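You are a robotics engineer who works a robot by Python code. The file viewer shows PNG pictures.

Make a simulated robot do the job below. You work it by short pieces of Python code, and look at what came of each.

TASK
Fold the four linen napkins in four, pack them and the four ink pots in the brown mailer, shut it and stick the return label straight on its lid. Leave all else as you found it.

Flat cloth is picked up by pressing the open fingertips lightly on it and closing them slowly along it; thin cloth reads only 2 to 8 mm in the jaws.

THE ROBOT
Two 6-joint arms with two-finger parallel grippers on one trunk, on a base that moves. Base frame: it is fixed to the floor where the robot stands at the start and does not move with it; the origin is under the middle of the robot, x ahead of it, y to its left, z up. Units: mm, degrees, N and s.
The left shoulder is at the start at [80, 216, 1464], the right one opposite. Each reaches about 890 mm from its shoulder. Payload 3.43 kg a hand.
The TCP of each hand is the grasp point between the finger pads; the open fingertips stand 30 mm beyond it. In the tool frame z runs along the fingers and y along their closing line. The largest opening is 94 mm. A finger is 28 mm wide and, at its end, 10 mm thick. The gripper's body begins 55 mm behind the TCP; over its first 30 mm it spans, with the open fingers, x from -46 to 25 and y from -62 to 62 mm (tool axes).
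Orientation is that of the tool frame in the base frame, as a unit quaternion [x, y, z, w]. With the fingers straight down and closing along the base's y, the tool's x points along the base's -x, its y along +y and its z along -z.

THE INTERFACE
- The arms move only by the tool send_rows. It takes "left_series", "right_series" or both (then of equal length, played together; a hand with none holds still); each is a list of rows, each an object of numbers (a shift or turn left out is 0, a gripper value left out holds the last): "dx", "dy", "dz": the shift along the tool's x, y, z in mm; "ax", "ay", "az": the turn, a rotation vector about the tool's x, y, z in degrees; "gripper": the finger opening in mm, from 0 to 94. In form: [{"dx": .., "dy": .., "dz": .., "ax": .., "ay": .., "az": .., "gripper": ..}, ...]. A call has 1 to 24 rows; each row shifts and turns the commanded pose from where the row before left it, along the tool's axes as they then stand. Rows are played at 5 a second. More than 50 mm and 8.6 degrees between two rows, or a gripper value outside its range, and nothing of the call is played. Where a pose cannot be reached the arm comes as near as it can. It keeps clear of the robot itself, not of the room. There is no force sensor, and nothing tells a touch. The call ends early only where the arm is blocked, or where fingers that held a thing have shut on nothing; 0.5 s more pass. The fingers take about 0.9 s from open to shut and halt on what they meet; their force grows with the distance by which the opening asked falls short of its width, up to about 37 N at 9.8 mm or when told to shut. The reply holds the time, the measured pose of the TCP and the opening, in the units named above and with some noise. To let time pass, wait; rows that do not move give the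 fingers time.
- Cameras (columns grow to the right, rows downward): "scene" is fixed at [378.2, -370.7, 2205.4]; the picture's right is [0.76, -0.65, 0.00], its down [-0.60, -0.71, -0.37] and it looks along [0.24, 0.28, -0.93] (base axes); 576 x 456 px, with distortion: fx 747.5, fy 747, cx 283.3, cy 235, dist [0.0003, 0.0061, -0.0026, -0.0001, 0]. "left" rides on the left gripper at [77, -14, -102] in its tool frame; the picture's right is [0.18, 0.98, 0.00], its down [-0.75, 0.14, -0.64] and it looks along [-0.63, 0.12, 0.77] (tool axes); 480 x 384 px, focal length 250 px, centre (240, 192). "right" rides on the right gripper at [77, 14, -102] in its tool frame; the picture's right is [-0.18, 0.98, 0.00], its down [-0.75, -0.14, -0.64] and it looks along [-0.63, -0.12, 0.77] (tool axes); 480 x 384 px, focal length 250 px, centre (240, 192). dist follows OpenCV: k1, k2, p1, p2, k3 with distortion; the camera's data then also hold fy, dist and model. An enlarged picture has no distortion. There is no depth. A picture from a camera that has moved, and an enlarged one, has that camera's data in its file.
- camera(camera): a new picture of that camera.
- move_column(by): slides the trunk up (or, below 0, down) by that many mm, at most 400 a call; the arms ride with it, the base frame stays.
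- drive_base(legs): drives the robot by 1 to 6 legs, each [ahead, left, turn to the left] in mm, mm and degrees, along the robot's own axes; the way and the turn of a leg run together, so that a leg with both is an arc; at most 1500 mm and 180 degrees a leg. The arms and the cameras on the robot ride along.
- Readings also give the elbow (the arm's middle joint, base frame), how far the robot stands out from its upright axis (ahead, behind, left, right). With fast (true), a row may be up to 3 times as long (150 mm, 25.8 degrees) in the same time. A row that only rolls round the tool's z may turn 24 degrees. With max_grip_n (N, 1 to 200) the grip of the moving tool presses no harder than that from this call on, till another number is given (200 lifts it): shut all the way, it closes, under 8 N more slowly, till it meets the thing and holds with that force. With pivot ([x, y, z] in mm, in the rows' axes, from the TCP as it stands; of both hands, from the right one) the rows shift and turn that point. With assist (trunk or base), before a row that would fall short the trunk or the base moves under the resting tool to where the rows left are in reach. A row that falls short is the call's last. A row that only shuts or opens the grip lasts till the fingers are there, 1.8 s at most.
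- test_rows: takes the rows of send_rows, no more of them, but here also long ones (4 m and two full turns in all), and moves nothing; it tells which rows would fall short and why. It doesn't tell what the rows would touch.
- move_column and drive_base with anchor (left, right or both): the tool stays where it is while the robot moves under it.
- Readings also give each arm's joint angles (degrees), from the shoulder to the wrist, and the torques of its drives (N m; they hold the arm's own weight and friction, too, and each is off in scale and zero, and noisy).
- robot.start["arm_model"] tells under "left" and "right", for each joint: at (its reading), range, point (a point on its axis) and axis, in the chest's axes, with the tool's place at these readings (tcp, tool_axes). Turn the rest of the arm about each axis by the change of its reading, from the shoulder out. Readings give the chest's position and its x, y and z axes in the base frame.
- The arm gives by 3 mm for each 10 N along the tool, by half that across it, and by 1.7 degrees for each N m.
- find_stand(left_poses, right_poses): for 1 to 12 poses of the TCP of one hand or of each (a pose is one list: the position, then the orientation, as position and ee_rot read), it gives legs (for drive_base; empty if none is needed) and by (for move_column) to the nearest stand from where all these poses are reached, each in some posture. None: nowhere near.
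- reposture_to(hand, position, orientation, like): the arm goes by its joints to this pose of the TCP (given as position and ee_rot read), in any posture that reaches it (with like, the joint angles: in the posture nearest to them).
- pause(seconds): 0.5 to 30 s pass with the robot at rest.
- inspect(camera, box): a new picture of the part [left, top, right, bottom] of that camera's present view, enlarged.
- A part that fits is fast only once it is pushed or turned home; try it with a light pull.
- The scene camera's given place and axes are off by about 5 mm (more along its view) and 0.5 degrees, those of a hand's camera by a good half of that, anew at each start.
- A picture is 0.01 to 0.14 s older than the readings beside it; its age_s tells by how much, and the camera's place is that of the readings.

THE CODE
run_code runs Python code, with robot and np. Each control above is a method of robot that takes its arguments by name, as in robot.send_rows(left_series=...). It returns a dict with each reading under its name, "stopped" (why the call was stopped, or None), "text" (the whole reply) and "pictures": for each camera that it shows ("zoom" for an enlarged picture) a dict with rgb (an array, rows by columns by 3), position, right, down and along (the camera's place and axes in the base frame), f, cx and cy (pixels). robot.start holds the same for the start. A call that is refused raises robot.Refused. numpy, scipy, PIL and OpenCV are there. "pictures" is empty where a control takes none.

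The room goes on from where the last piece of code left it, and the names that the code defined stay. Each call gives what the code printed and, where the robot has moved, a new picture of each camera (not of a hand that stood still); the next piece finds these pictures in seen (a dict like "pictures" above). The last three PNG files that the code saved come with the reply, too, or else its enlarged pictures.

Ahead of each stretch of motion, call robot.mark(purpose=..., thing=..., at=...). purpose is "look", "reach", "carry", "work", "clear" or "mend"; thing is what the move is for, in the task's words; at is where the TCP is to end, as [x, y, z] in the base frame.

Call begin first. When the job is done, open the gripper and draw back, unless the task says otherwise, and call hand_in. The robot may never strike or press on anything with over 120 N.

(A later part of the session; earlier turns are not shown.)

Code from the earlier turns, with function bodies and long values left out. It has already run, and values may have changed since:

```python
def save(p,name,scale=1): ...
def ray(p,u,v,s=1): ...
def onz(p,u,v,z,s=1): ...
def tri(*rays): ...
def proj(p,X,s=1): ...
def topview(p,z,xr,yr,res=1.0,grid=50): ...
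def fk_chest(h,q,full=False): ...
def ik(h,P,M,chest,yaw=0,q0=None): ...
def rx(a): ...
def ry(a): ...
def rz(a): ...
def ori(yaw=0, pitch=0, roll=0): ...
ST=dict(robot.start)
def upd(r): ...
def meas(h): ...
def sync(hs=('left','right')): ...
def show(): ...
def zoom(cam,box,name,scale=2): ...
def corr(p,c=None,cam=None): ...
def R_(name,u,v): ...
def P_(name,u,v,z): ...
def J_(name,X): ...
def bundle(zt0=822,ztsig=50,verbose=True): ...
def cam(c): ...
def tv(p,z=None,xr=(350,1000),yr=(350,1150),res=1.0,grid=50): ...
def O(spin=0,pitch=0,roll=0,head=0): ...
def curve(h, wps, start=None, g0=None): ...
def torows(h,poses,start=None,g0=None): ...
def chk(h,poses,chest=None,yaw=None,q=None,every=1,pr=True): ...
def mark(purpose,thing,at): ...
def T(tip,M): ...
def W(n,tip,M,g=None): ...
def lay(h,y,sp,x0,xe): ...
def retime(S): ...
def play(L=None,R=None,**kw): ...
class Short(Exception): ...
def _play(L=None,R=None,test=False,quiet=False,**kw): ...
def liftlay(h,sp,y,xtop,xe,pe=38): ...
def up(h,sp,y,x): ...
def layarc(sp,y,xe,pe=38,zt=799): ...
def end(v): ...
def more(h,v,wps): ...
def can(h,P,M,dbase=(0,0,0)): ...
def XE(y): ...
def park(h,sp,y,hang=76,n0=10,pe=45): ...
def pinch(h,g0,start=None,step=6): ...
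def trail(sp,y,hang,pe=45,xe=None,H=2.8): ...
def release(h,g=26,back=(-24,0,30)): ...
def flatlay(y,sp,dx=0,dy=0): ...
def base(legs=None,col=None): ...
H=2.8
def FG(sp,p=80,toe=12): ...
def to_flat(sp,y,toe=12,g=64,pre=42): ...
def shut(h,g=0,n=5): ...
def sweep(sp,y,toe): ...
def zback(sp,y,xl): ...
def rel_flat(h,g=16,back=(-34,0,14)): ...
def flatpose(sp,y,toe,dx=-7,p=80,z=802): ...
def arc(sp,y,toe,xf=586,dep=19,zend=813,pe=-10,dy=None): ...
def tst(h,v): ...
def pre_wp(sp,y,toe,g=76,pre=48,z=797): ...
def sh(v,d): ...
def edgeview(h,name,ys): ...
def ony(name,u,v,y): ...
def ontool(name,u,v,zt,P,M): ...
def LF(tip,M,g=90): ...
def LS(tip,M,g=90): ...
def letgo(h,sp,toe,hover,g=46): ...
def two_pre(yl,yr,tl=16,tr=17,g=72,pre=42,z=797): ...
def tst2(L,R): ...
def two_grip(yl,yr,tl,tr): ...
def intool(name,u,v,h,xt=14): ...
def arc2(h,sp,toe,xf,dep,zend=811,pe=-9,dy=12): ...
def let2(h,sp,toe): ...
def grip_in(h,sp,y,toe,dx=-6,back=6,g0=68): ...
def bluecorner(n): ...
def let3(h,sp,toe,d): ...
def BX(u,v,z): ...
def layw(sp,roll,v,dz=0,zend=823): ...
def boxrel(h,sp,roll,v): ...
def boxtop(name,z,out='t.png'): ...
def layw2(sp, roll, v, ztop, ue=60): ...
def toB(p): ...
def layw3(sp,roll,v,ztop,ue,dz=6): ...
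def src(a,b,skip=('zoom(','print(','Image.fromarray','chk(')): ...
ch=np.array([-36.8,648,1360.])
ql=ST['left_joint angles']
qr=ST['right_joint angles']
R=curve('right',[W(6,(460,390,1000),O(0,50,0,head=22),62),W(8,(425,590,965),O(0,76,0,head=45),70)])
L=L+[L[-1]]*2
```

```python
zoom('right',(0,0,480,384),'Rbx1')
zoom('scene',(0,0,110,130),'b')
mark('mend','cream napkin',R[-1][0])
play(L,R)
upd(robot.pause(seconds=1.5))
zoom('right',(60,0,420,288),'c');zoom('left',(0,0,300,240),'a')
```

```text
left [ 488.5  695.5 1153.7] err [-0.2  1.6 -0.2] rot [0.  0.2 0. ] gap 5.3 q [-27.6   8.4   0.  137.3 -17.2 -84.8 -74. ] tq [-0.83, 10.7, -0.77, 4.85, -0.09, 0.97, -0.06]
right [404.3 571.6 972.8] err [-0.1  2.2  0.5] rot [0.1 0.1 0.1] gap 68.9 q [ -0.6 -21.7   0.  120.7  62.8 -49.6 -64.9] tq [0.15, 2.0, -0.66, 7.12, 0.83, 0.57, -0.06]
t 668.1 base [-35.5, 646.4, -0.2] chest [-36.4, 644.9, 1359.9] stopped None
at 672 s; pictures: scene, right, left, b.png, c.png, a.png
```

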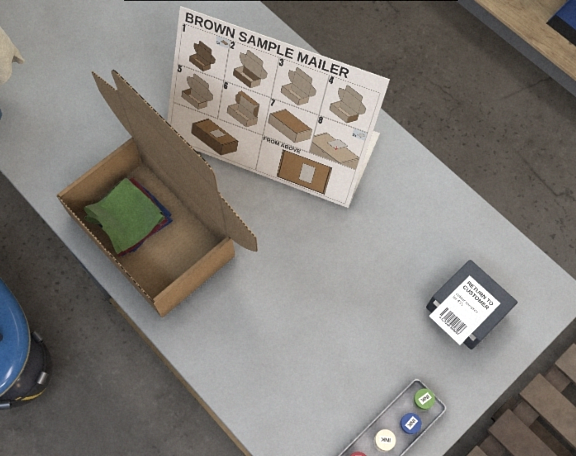

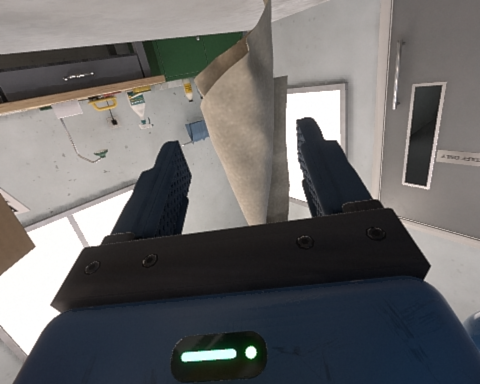

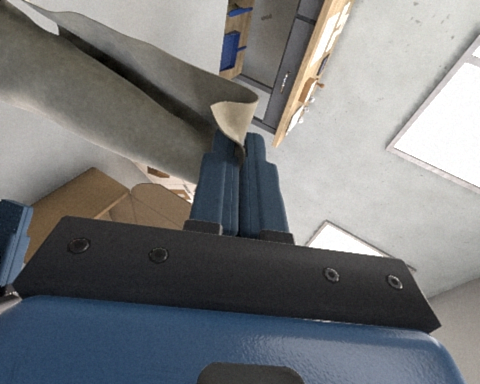

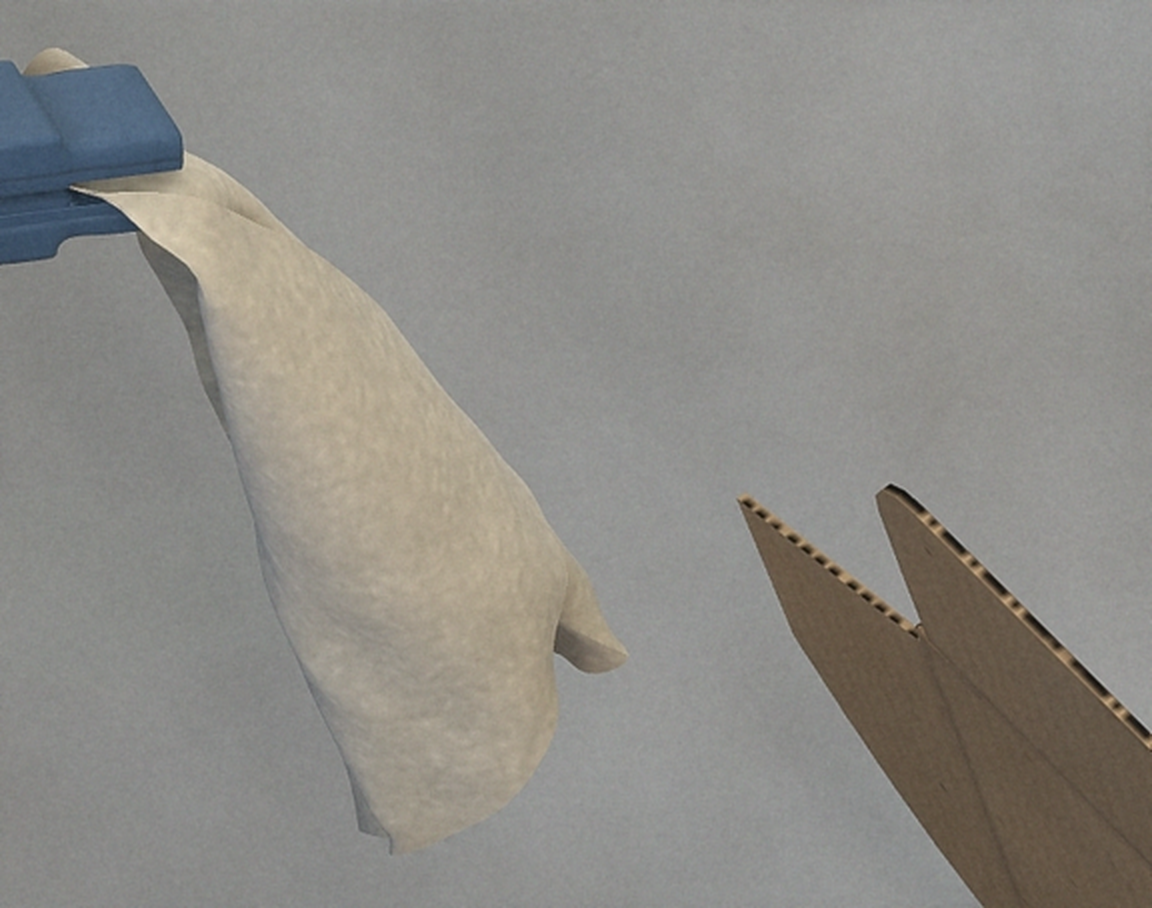

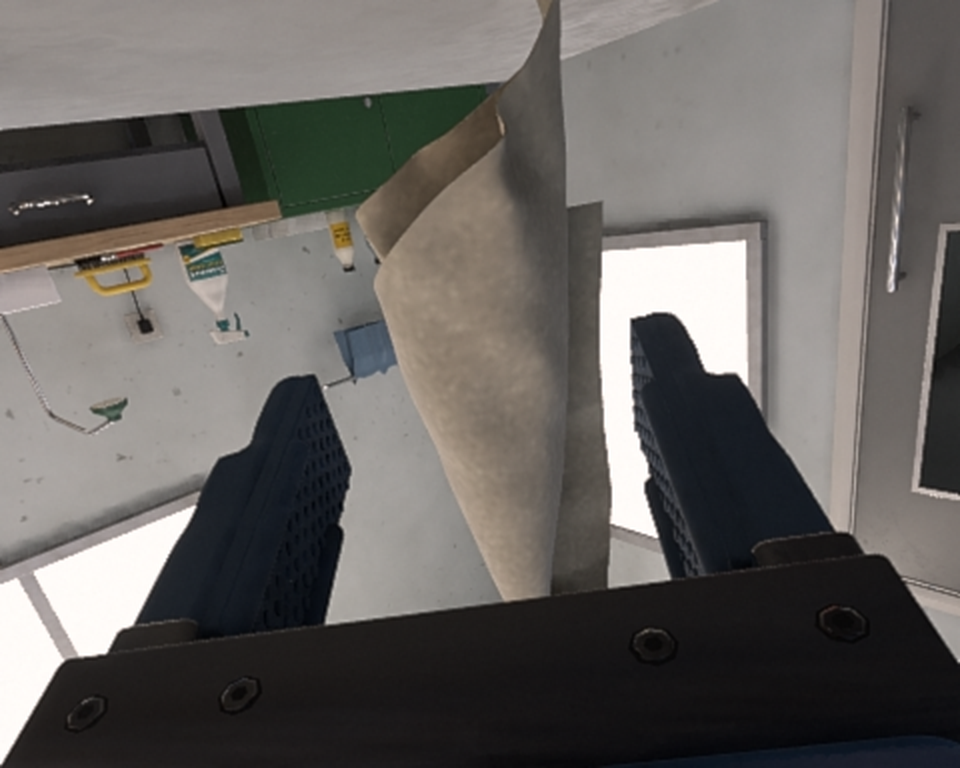

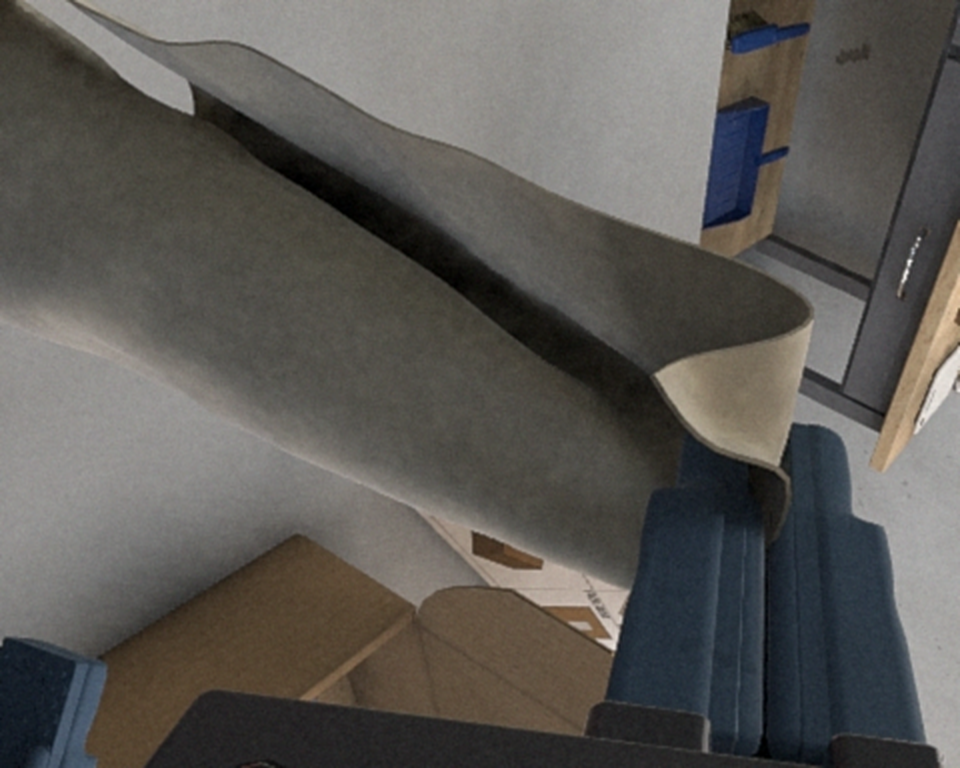

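```python
zoom('right',(170,0,320,130),'c');zoom('scene',(0,15,70,130),'b');zoom('left',(0,0,150,120),'a')
```

```text
at 679 s; pictures: c.png, b.png, a.png
```

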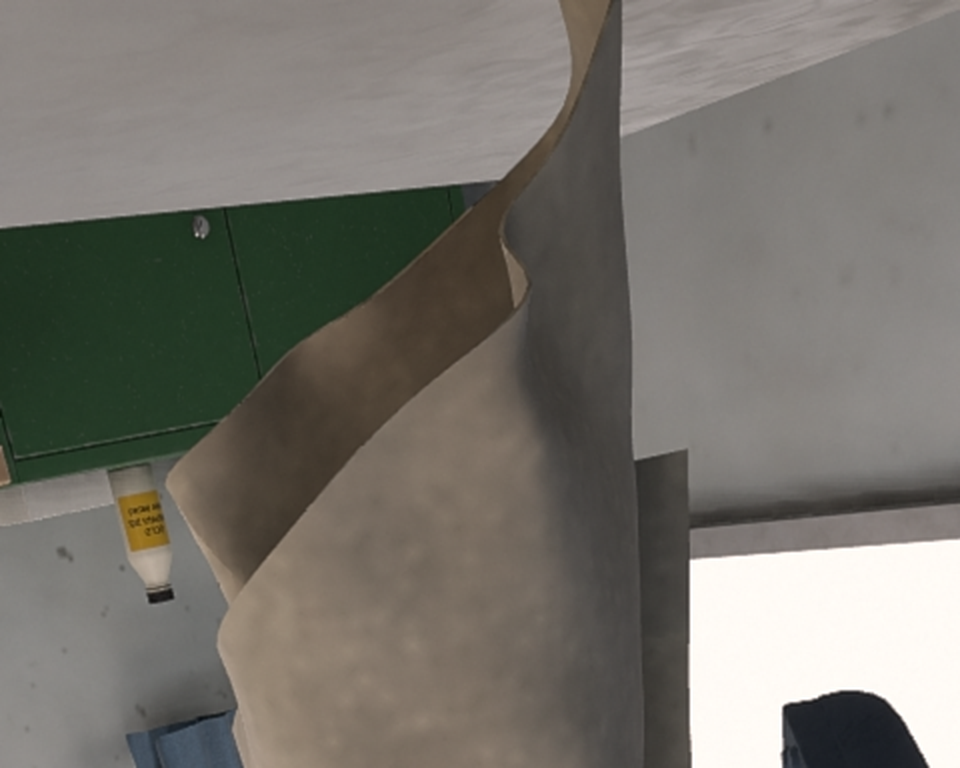

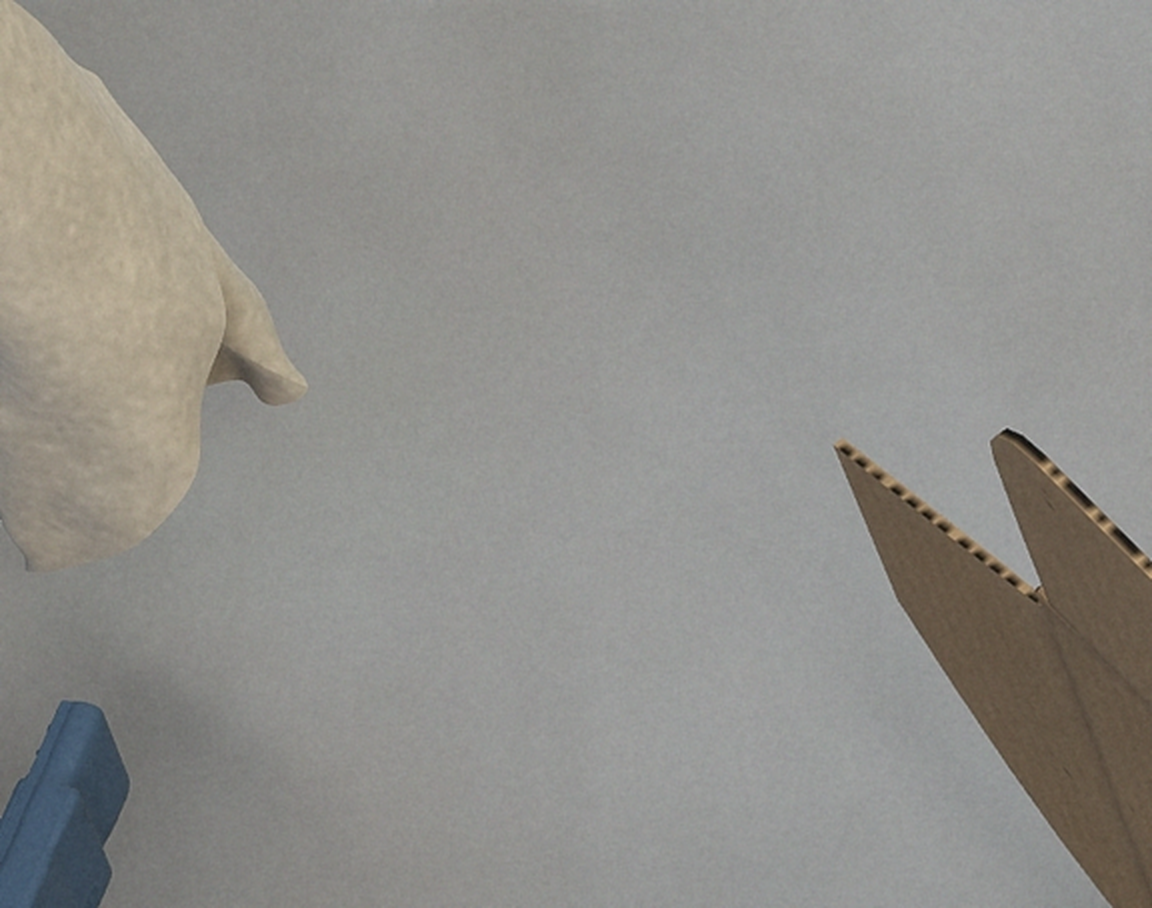

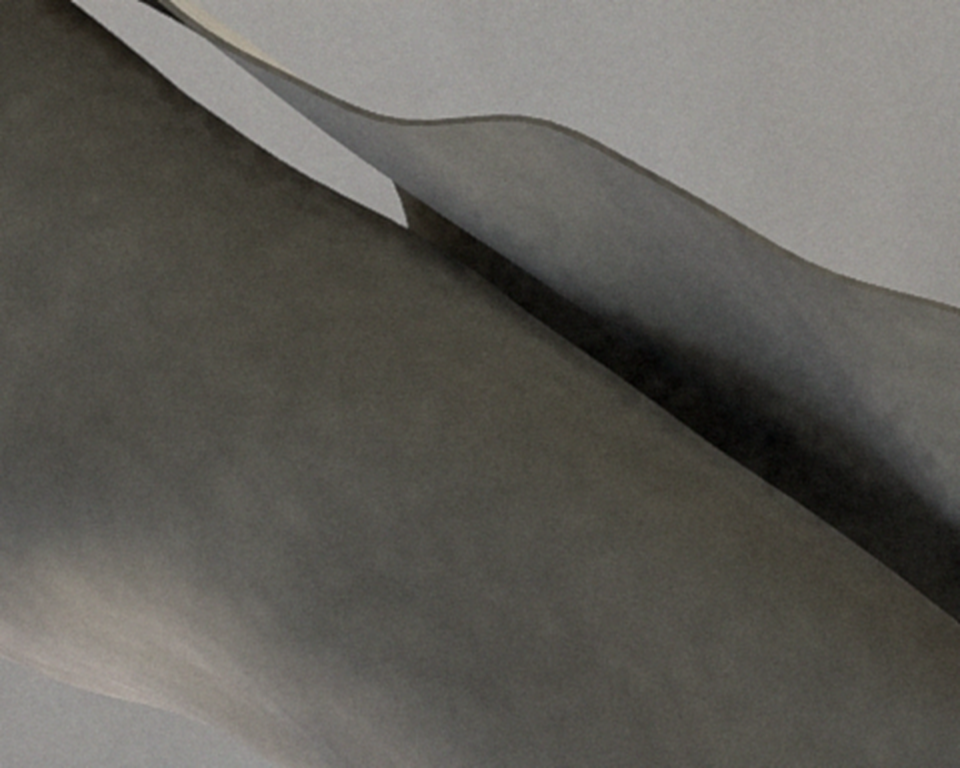

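```python
for nm,M in dict(a=O(-150,58,0,head=-62),b=O(-135,60,0,head=-75),c=O(-180,58,0,head=-85),d=O(-140,64,0,head=-70)).items():
    L=curve('left',[W(16,(525,690,1140),M)])
    Q,E=chk('left',L);print(nm,tst('left',L))
```

```text
left ik err max 33.5 at 15 min [ -25.5    5.4  123.9  -12.6 -104.  -172. ] max [ -0.1  22.6 138.   47.5 -76.1 -80.7] end [  -0.6   22.6  123.9   47.5 -104.  -172. ]
a left hand would fall short: row 15, 16 (row 15: joint 6 at its end (1 is at the shoulder); short by 3.0 mm and 6.0 degrees; another posture of the arm reaches the last pose; with assist the robot looks for a place from which the r
left ik err max 17.4 at 15 min [ -24.9    5.5  114.2  -11.4 -105.9 -172. ] max [  3.4  25.6 138.   60.2 -76.1 -80.5] end [   3.1   25.6  114.2   60.2 -105.9 -172. ]
b left hand would fall short: row 16 (row 16: joint 6 at its end (1 is at the shoulder); short by 3.0 mm and 6.0 degrees; another posture of the arm reaches the last pose; with assist the robot looks for a place from which the rows 
left ik err max 166.6 at 15 min [ -24.9    1.9  121.7  -11.5 -115.  -172. ] max [  0.9  31.3 137.9  65.9 -65.  -82.9] end [   0.7   31.3  121.7   65.9 -115.  -172. ]
c left hand would fall short: row 10, 11, 12, 13, 14, 15, 16 (row 10: joint 6 at its end (1 is at the shoulder); short by 4.0 mm and 12.0 degrees; another posture of the arm reaches the last pose; with assist the robot looks for a p
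left ik err max 26.8 at 15 min [ -25.2    4.5  118.5  -12.  -101.  -172. ] max [  3.1  22.2 138.   58.3 -73.3 -80.3] end [   3.    22.2  118.5   58.3 -101.  -172. ]
d left hand would fall short: row 15, 16 (row 15: joint 6 at its end (1 is at the shoulder); short by 2.0 mm and 4.0 degrees; another posture of the arm reaches the last pose; with assist the robot looks for a place from which the r
at 685 s; pictures: scene
```

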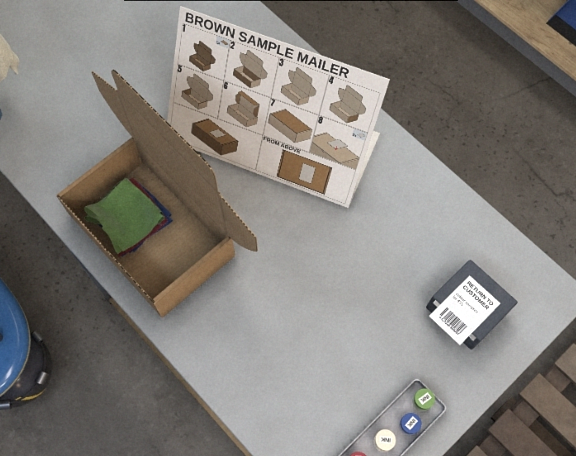

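```python
L=curve('left',[W(16,(522,700,1140),O(-130,60,0,head=-66))])
R=curve('right',[W(16,(450,565,965),O(0,76,0,head=60),70)])
Q,E=chk('left',L);chk('right',R);t=tst2(L,R);print(t);assert 'every row' in t
mark('mend','cream napkin',L[-1][0])
play(L,R)
upd(robot.pause(seconds=1.5))
zoom('right',(100,0,400,240),'c');zoom('scene',(0,0,80,130),'b')
```

```text
left ik err max 0.0 at 13 min [ -25.2    5.9  119.4  -12.  -101.3 -167.4] max [  3.9  21.2 138.2  55.9 -78.  -79.9] end [   3.9   21.2  119.4   55.9 -101.3 -167.4]
right ik err max 0.0 at 0 min [  0.9 -20.8 110.   64.2 -75.5 -74.2] max [ 11.6  -8.8 119.9  72.2 -52.  -66.4] end [ 11.6  -8.8 110.   72.2 -75.5 -74.2]
every row is in reach
left [ 511.7  725.5 1155.4] err [0.3 1.8 0.4] rot [ 0.  -0.2 -0.2] gap 5.3 q [   3.9   21.5    0.   119.2   56.1 -101.7 -167.2] tq [-1.27, 14.97, -0.32, 4.55, 0.73, 0.8, 0.02]
right [435.3 541.4 972.9] err [-0.1  1.6  0.6] rot [ 0.3 -0.1  0.1] gap 68.9 q [ 11.6  -9.2   0.  110.5  72.2 -75.1 -74.1] tq [-0.24, 4.9, -0.66, 6.55, 1.14, 0.48, -0.04]
t 693.5 base [-35.5, 646.4, -0.2] chest [-36.1, 644.8, 1359.9] stopped None
at 697 s; pictures: scene, right, left, c.png, b.png
```

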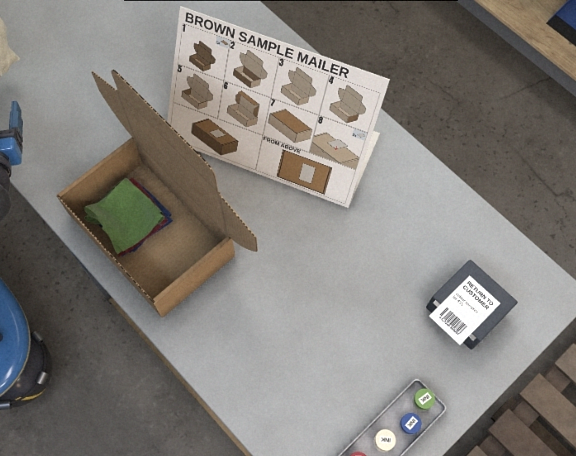

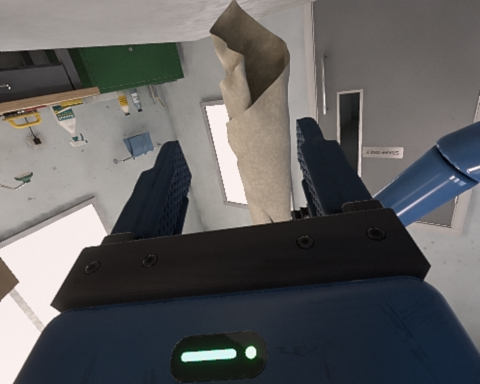

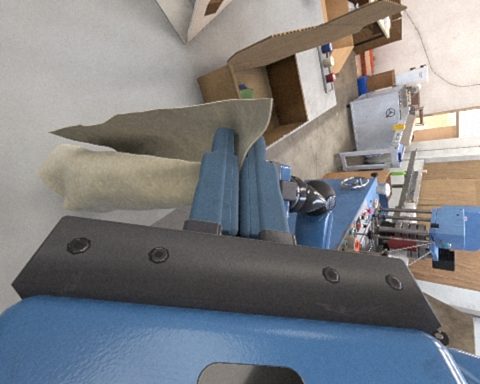

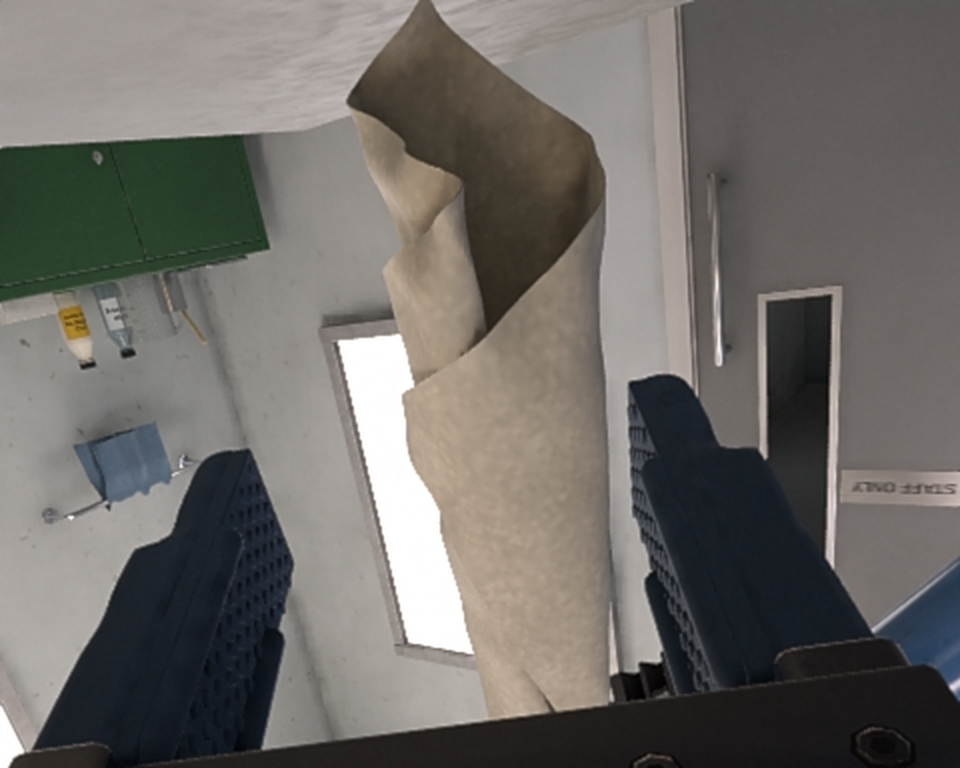

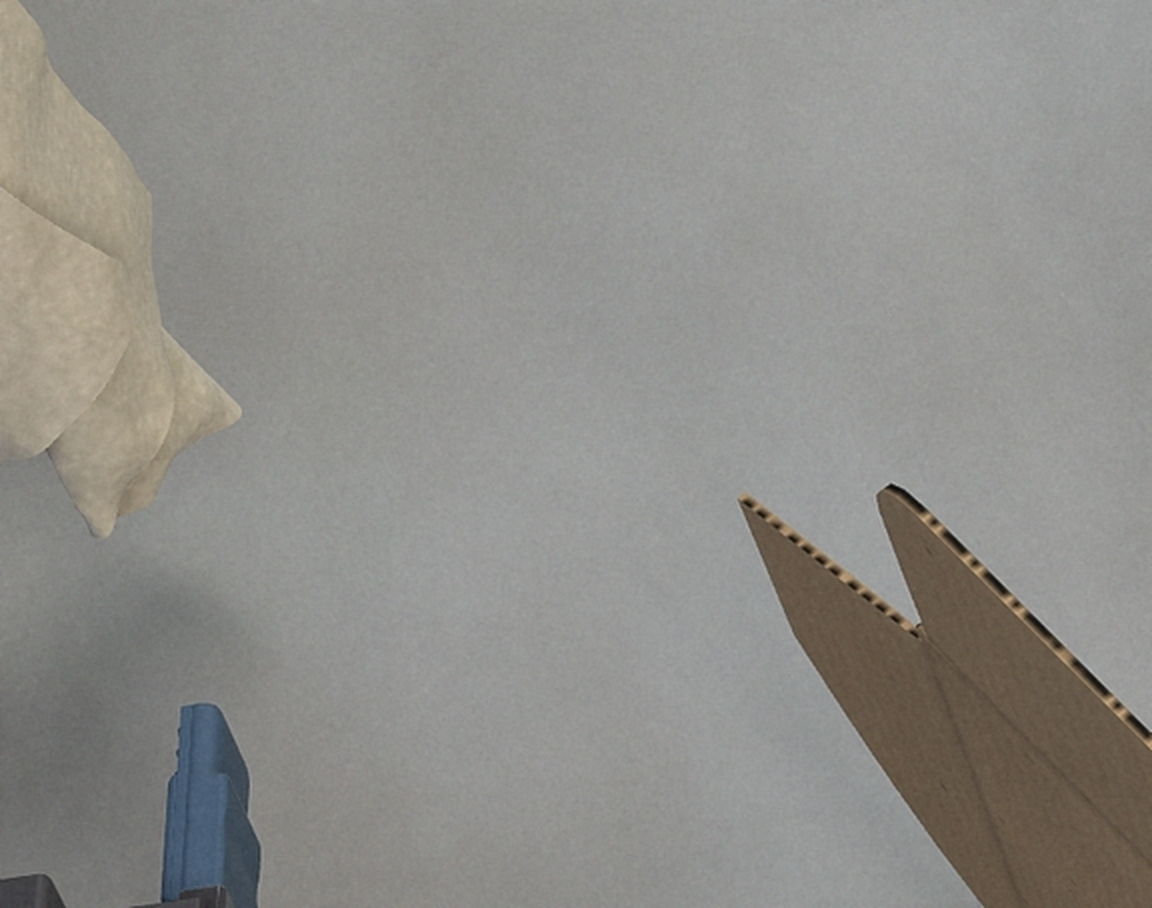

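```python
zoom('left',(20,60,290,250),'a');zoom('scene',(0,0,80,130),'b');zoom('right',(100,0,400,240),'c')
```

```text
at 704 s; pictures: a.png, b.png, c.png
```

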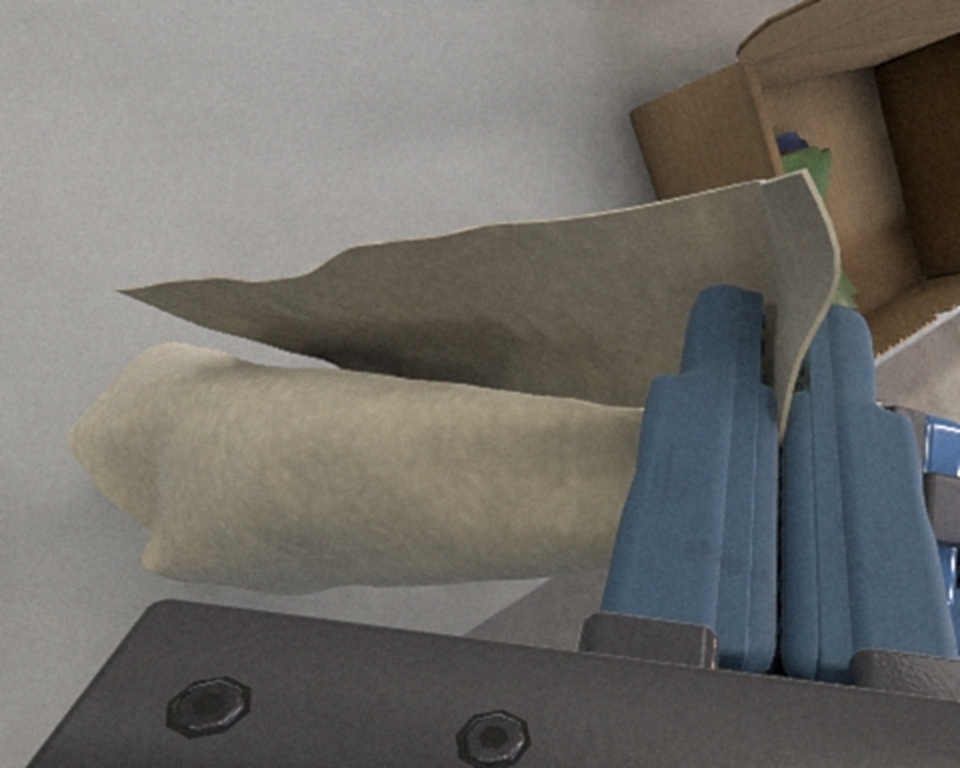

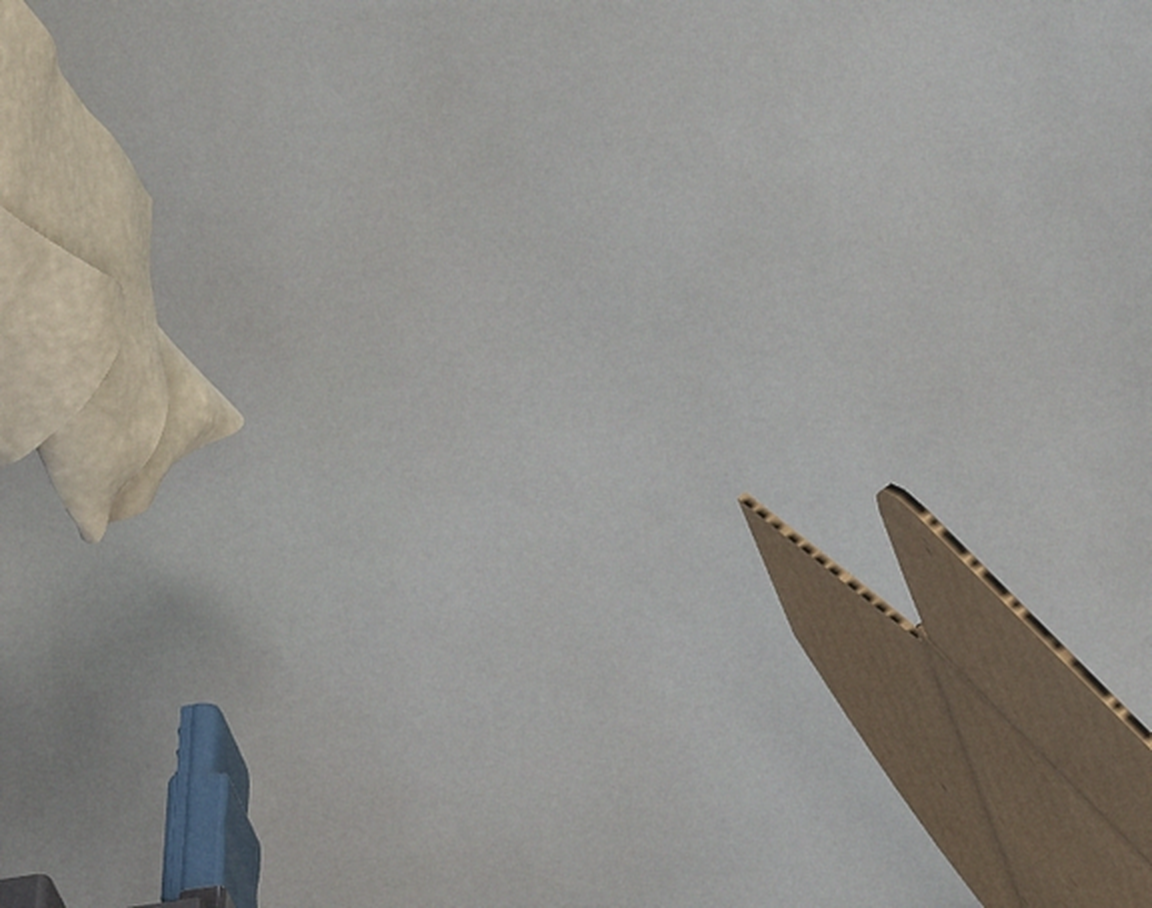

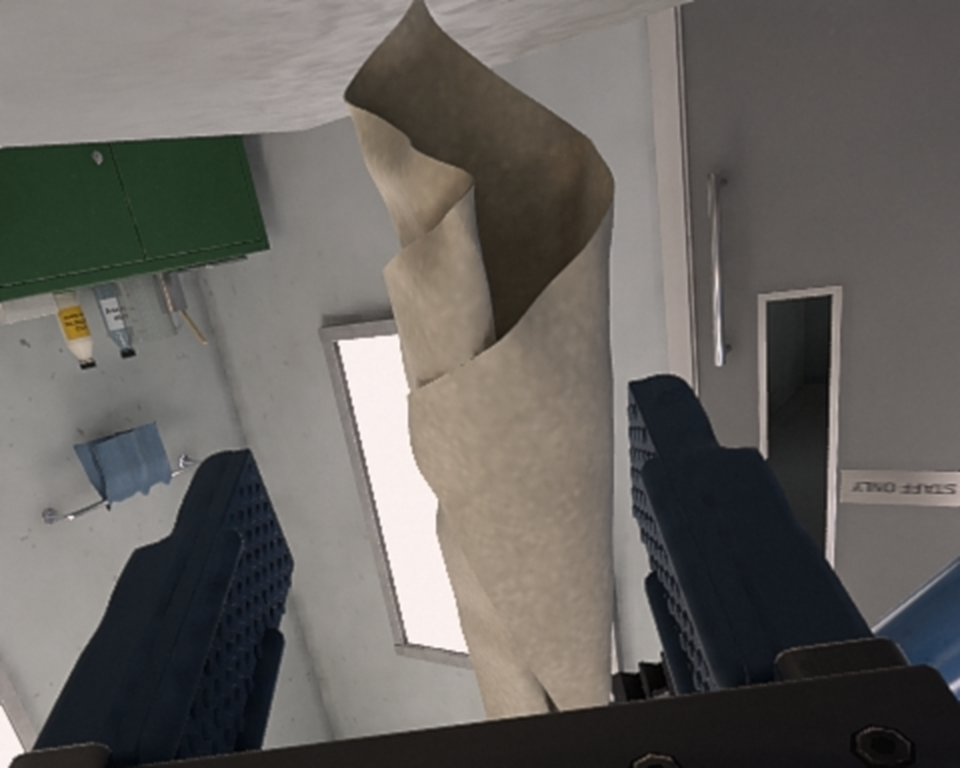

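```python
def T3(*a):
    X,e=tri(*[R_(n,u,v) for n,u,v in a]);return X.round(1),e.round(1)
print('D',T3(('a',118,291),('b',243,421)),T3(('a',118,291),('c',386,267)),T3(('b',243,421),('c',386,267)))
print('B',T3(('b',121,283),('c',410,393)))
print('pleat',T3(('b',97,541),('c',472,178)))
print('C',T3(('a',70,437),('c',419,-2)))
print('p2',T3(('a',160,345),('c',346,97)))
print('p3',T3(('a',150,565),('c',612,185)))
```

```text
D (array([570.4, 707.9, 866.4]), array([11.3, 11.3])) (array([574.9, 726.2, 932.7]), array([0.3, 0.3])) (array([543.2, 667.8, 926.9]), array([10.8, 10.8]))
B (array([543.2, 683.4, 973.6]), array([0.4, 0.4]))
pleat (array([495.8, 665.3, 911. ]), array([2.5, 2.5]))
C (array([542.2, 735.3, 851.2]), array([2.1, 2.1]))
p2 (array([561.4, 705.7, 876.9]), array([0.3, 0.3]))
p3 (array([493.6, 749.8, 919.7]), array([6.5, 6.5]))
at 704 s; pictures: none, as the robot has not moved
```

```python
for pe,x,hd in [(45,590,0),(42,600,-10),(40,610,-15)]:
    L=curve('left',[W(9,(560,705,1138),O(-92,54,0,head=-25)),W(14,(x,715,1130),O(0-hd,pe,0,head=hd))])
    Q,E=chk('left',L);print(pe,x,tst('left',L))
    L2=more('left',L,[W(14,(620,760,1075),O(125,42,0,head=-35))]);chk('left',L2[len(L):],q=Q[-1])
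R=curve('right',[W(20,(500,600,945),O(0,74,0,head=52),60),W(4,(565,680,925),O(0,74,0,head=52),60),W(14,(620,570,1065),O(90,32,0,head=0))]);chk('right',R)
```

```text
left ik err max 0.0 at 8 min [ -20.7   16.5  118.8  -15.  -102.4 -160.5] max [  3.   27.  129.3  52.4 -91.   11.8] end [ -20.7   27.   118.8  -15.  -102.4   11.8]
45 590 every row is in reach
left ik err max 0.0 at 8 min [ -19.5   26.6  108.1  -12.9 -105.8   18.5] max [ -1.1  29.  117.9  22.  -97.3 101.6] end [ -1.1  26.6 108.1  22.  -97.3 101.6]
left ik err max 0.0 at 13 min [ -16.8   16.4  116.7   -5.  -104.1 -160.4] max [  3.   29.3 129.4  52.4 -91.   13.7] end [ -16.2   29.3  116.7   -4.4 -104.1   13.7]
42 600 every row is in reach
left ik err max 0.0 at 8 min [ -15.2   26.6  108.1   -2.8 -105.1   20.2] max [ -1.1  29.7 115.9  22.  -97.3 101.6] end [ -1.1  26.6 108.1  22.  -97.3 101.6]
left ik err max 0.0 at 12 min [ -15.5   16.3  113.5   -1.3 -105.1 -160.4] max [  3.   31.6 129.4  52.4 -91.   14.5] end [ -14.    31.6  113.5    0.5 -105.1   14.5]
40 610 every row is in reach
left ik err max 0.0 at 8 min [ -13.1   26.6  108.1    1.9 -105.4   20.9] max [ -1.1  31.5 113.   22.  -97.3 101.6] end [ -1.1  26.6 108.1  22.  -97.3 101.6]
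right ik err max 0.0 at 35 min [ -17.8   -9.5   88.9   -9.3 -103.1  -77.3] max [ 11.5  31.4 110.7  71.9 -45.5 -56.6] end [ -17.5   31.4  102.7   -9.3 -103.1  -77.3]
at 710 s; pictures: scene
```

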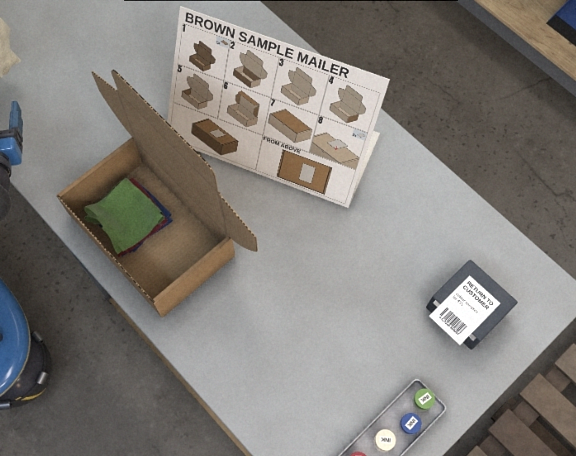

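```python
L=curve('left',[W(11,(560,705,1138),O(-92,54,0,head=-25)),W(16,(600,715,1132),O(10,42,0,head=-10))])
R=curve('right',[(8,None,None,None),W(19,(500,595,955),O(0,75,0,head=52),60)])
t=tst2(L,R);assert 'every row' in t,t
mark('mend','cream napkin',R[-1][0])
play(L,R)
upd(robot.pause(seconds=1.5))
zoom('right',(100,0,400,240),'c');zoom('scene',(0,0,80,110),'b');zoom('left',(90,0,390,240),'a')
```

```text
left [ 580.2  720.5 1153.8] err [-0.   2.  -0.5] rot [ 0.2 -0.   0.3] gap 5.3 q [ -16.1   29.5    0.   116.8   -4.1 -104.4   13.3] tq [0.16, 17.61, -0.38, 4.07, 0.11, 0.77, 0.01]
right [482.3 574.2 963. ] err [0.1 2.  0.2] rot [-0.2 -0.2 -0.5] gap 59.8 q [  2.1  -6.1   0.  106.3  65.9 -59.3 -68.8] tq [0.21, 6.45, -0.68, 7.14, 0.99, 0.52, -0.07]
t 722.7 base [-35.5, 646.4, -0.2] chest [-36.2, 644.9, 1359.9] stopped None
at 728 s; pictures: scene, right, left, c.png, b.png, a.png
```

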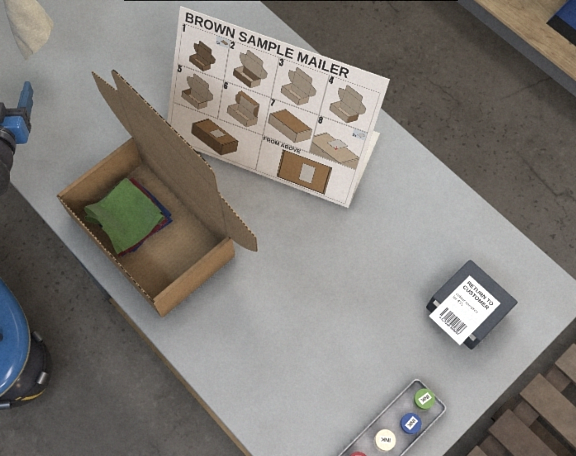

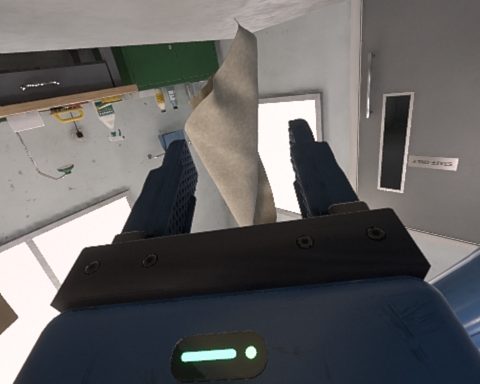

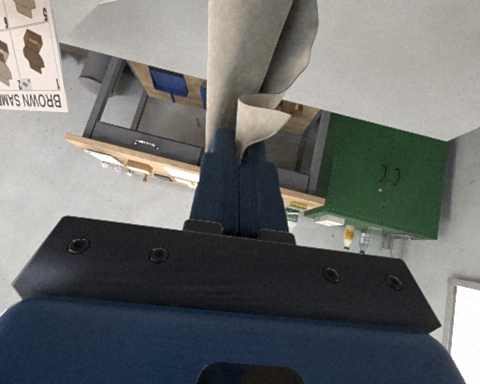

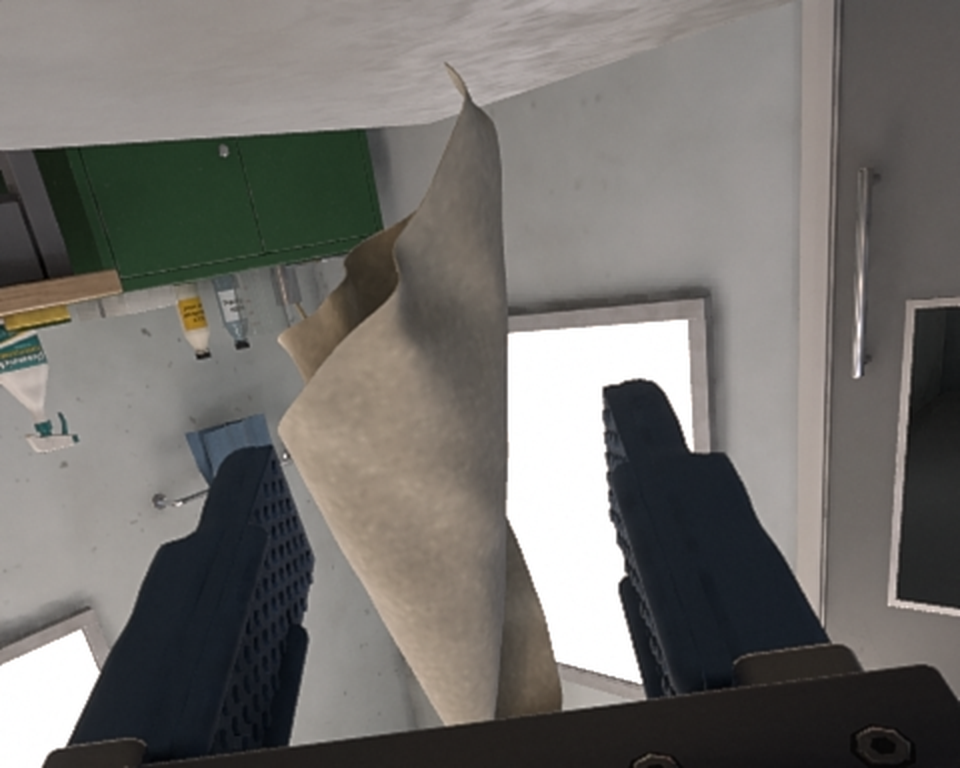

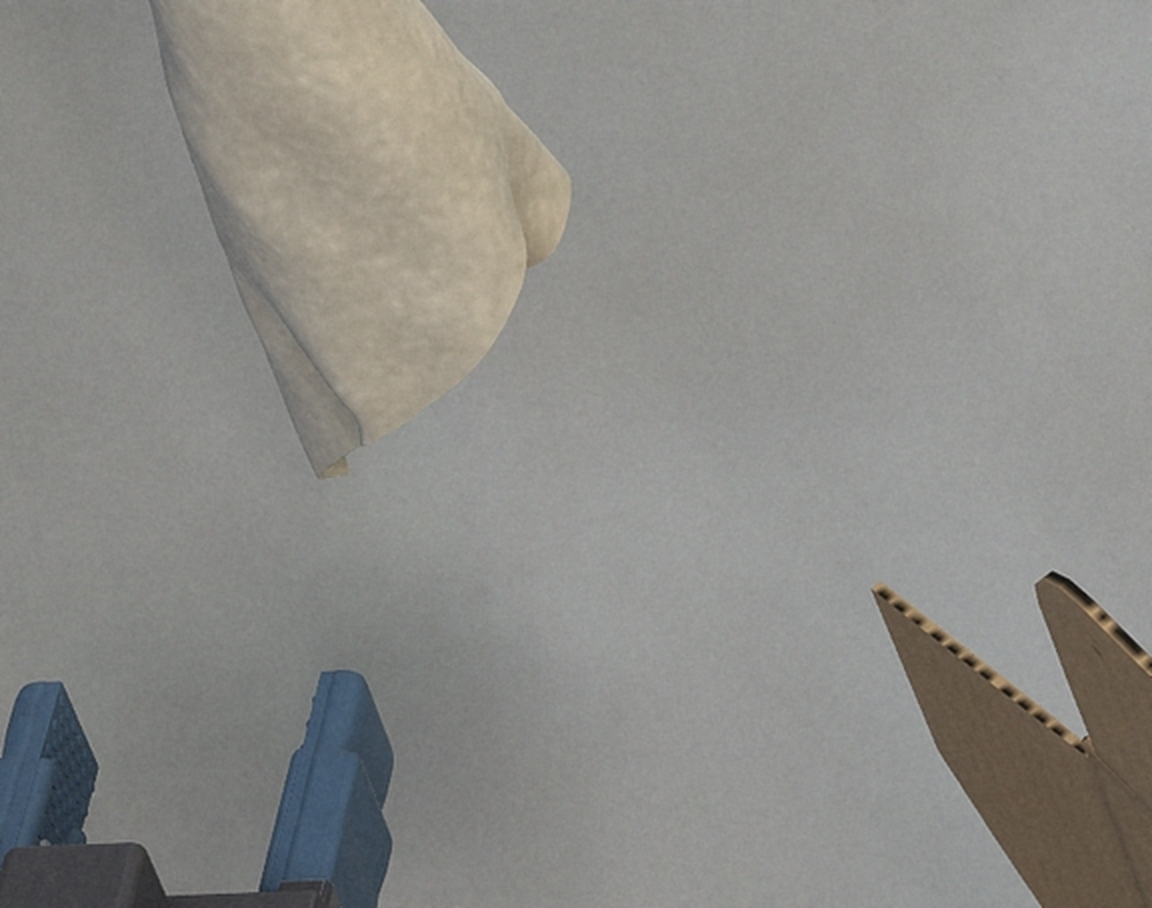

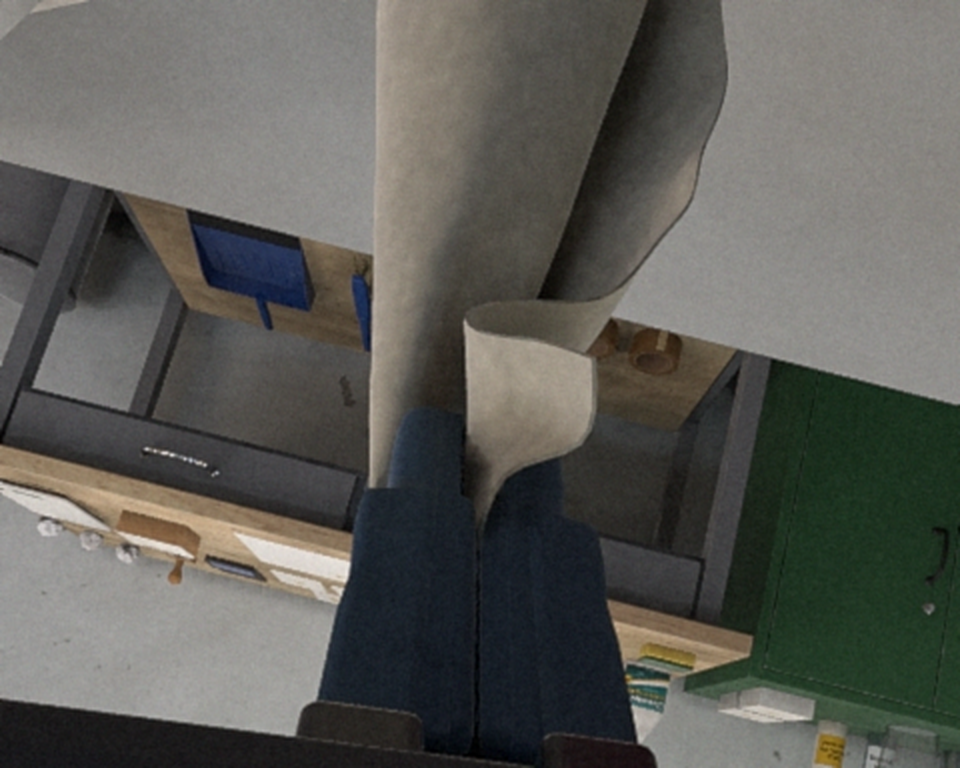

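```python
L=curve('left',[W(12,(590,690,1132),O(5,44,0,head=15))])
R=curve('right',[W(6,(462,650,952),O(0,75,0,head=24),50),W(6,(470,725,945),O(0,75,0,head=-8),44)])
Q,E=chk('right',R);chk('left',L);print(tst2(L,R));print(Q.round())
R2=more('right',R,[W(4,(560,715,925),O(0,78,0,head=-8),44),W(14,(620,570,1065),O(90,32,0,head=0))]);L2=more('left',L,[(4,None,None,None),W(14,(620,760,1075),O(125,42,0,head=-35))])
Q,E=chk('right',R2);print(tst2(L2,R2));print(Q[12:].round())
```

```text
right ik err max 0.0 at 3 min [-58.5 -17.9  92.9 -70.9 -69.4 -64. ] max [ -1.6   4.5 116.3  61.8 -23.7  75.9] end [-58.5   4.5  92.9 -70.9 -69.4  75.9]
left ik err max 0.0 at 11 min [ -28.5   29.5  111.3  -29.9 -105.6   15. ] max [ -17.3   31.5  116.6   -6.6 -104.4   30.7] end [ -28.5   31.5  111.3  -29.9 -105.6   30.7]
every row is in reach
[[ -2. -10.   0. 110.  62. -52. -64.]
 [ -6. -13.   0. 113.  56. -44. -58.]
 [-12. -16.   0. 115.  48. -36. -49.]
 [-18. -17.   0. 116.  33. -28. -34.]
 [-25. -18.   0. 116.   9. -24. -10.]
 [-31. -17.   0. 116. -17. -24.  18.]
 [-38. -15.   0. 114. -39. -30.  40.]
 [-44. -13.   0. 112. -52. -38.  53.]
 [-49.  -9.   0. 108. -59. -47.  62.]
 [-53.  -5.   0. 104. -65. -55.  67.]
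 [-56.  -1.   0.  99. -68. -63.  72.]
 [-58.   5.   0.  93. -71. -69.  76.]]
right ik err max 0.0 at 3 min [ -58.5  -17.9   77.3  -75.9 -103.1  -77.3] max [ -1.6  31.4 116.3  61.8 -23.7  82.5] end [ -17.5   31.4  102.7   -9.3 -103.1  -77.3]
every row is in reach
[[ -55.    7.    0.   88.  -72.  -65.   78.]
 [ -52.    9.    0.   84.  -73.  -62.   79.]
 [ -50.   11.    0.   80.  -75.  -58.   81.]
 [ -48.   12.    0.   77.  -76.  -56.   83.]
 [ -46.   11.    0.   80.  -71.  -52.   71.]
 [ -43.   11.    0.   83.  -64.  -49.   58.]
 [ -41.   11.    0.   85.  -56.  -47.   44.]
 [ -38.   11.    0.   88.  -47.  -47.   29.]
 [ -36.   11.    0.   91.  -38.  -49.   14.]
 [ -33.   12.    0.   93.  -30.  -52.    0.]
 [ -31.   13.    0.   95.  -24.  -56.  -13.]
 [ -28.   15.    0.   97.  -18.  -62.  -24.]
 [ -26.   17.    0.   99.  -14.  -68.  -34.]
 [ -24.   19.    0.  100.  -12.  -75.  -44.]
 [ -22.   22.    0.  101.  -10.  -82.  -53.]
 [ -21.   25.    0.  102.   -9.  -89.  -61.]
 [ -19.   28.    0.  103.   -9.  -96.  -69.]
 [ -17.   31.    0.  103.   -9. -103.  -77.]]
at 734 s; pictures: scene
```

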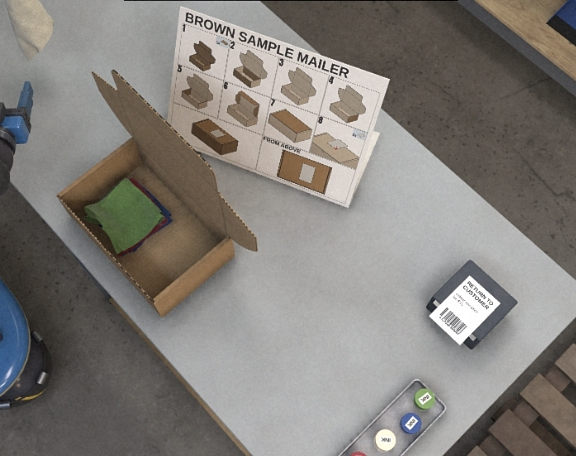

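```python
L=curve('left',[W(15,(590,690,1132),O(5,44,0,head=15))])
R=curve('right',[W(8,(462,650,952),O(0,72,0,head=24),50),W(7,(468,720,945),O(0,75,0,head=-8),44)])
t=tst2(L,R);assert 'every row' in t,t
mark('mend','cream napkin',R[-1][0])
play(L,R)
upd(robot.pause(seconds=1.0))
zoom('right',(100,0,400,240),'c');zoom('scene',(0,0,80,110),'b');zoom('left',(90,0,390,240),'a')
```

```text
Traceback (most recent call last):
  File "code208", line 3, in <module>
    t=tst2(L,R);assert 'every row' in t,t
                       ^^^^^^^^^^^^^^^^
AssertionError: right hand would fall short: row 13, 14, 15 (row 13: the arm would meet the other arm; short by 12.0 mm and 4.0 degrees; no clear posture reaches the last pose from here; it does with the base 0.0 mm ahead and 100.0 to the left; it does with the tool turned by [4.0, 0.0, 15.0] degrees about the base axes; with assist the robot looks for a place from which the rows are in reach)
at 738 s; pictures: scene
```

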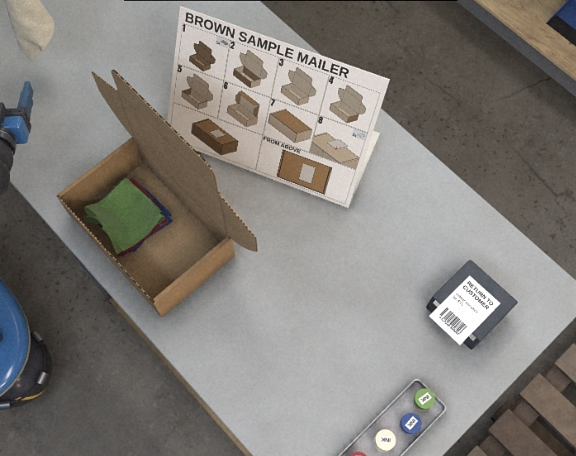

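```python
print({k:v for k,v in ST.items() if 'elbow' in k})
for lh,ly,rh,ry_ in [(15,690,0,705),(8,690,-4,715),(0,690,-8,720),(15,660,0,675),(10,650,-8,680),(20,690,5,695),(25,690,10,685)]:
    L=curve('left',[W(15,(590,ly,1132),O(5,44,0,head=lh))])
    R=curve('right',[W(8,(462,640,952),O(0,72,0,head=26),50),W(7,(472,ry_,945),O(0,75,0,head=rh),44)])
    print(lh,ly,rh,ry_,tst2(L,R)[:120])
```

```text
{'left_elbow': [246.0, 802.0, 1063.0], 'right_elbow': [41.0, 429.0, 996.0]}
15 690 0 705 right hand would fall short: row 14, 15 (row 14: the arm would meet the other arm; short by 7.0 mm and 2.0 degrees; anot
8 690 -4 715 right hand would fall short: row 14, 15 (row 14: the arm would meet the other arm; short by 15.0 mm and 4.0 degrees; the
0 690 -8 720 right hand would fall short: row 14, 15 (row 14: the arm would meet the other arm; short by 16.0 mm and 5.0 degrees; no 
15 660 0 675 every row is in reach
10 650 -8 680 left hand would fall short: row 14, 15 (row 14: the arm would meet the other arm; short by 4.0 mm and 1.0 degrees; anoth
20 690 5 695 right hand would fall short: row 15 (row 15: the arm would meet the other arm; short by 9.0 mm and 3.0 degrees; another 
25 690 10 685 every row is in reach
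at 745 s; pictures: scene
```

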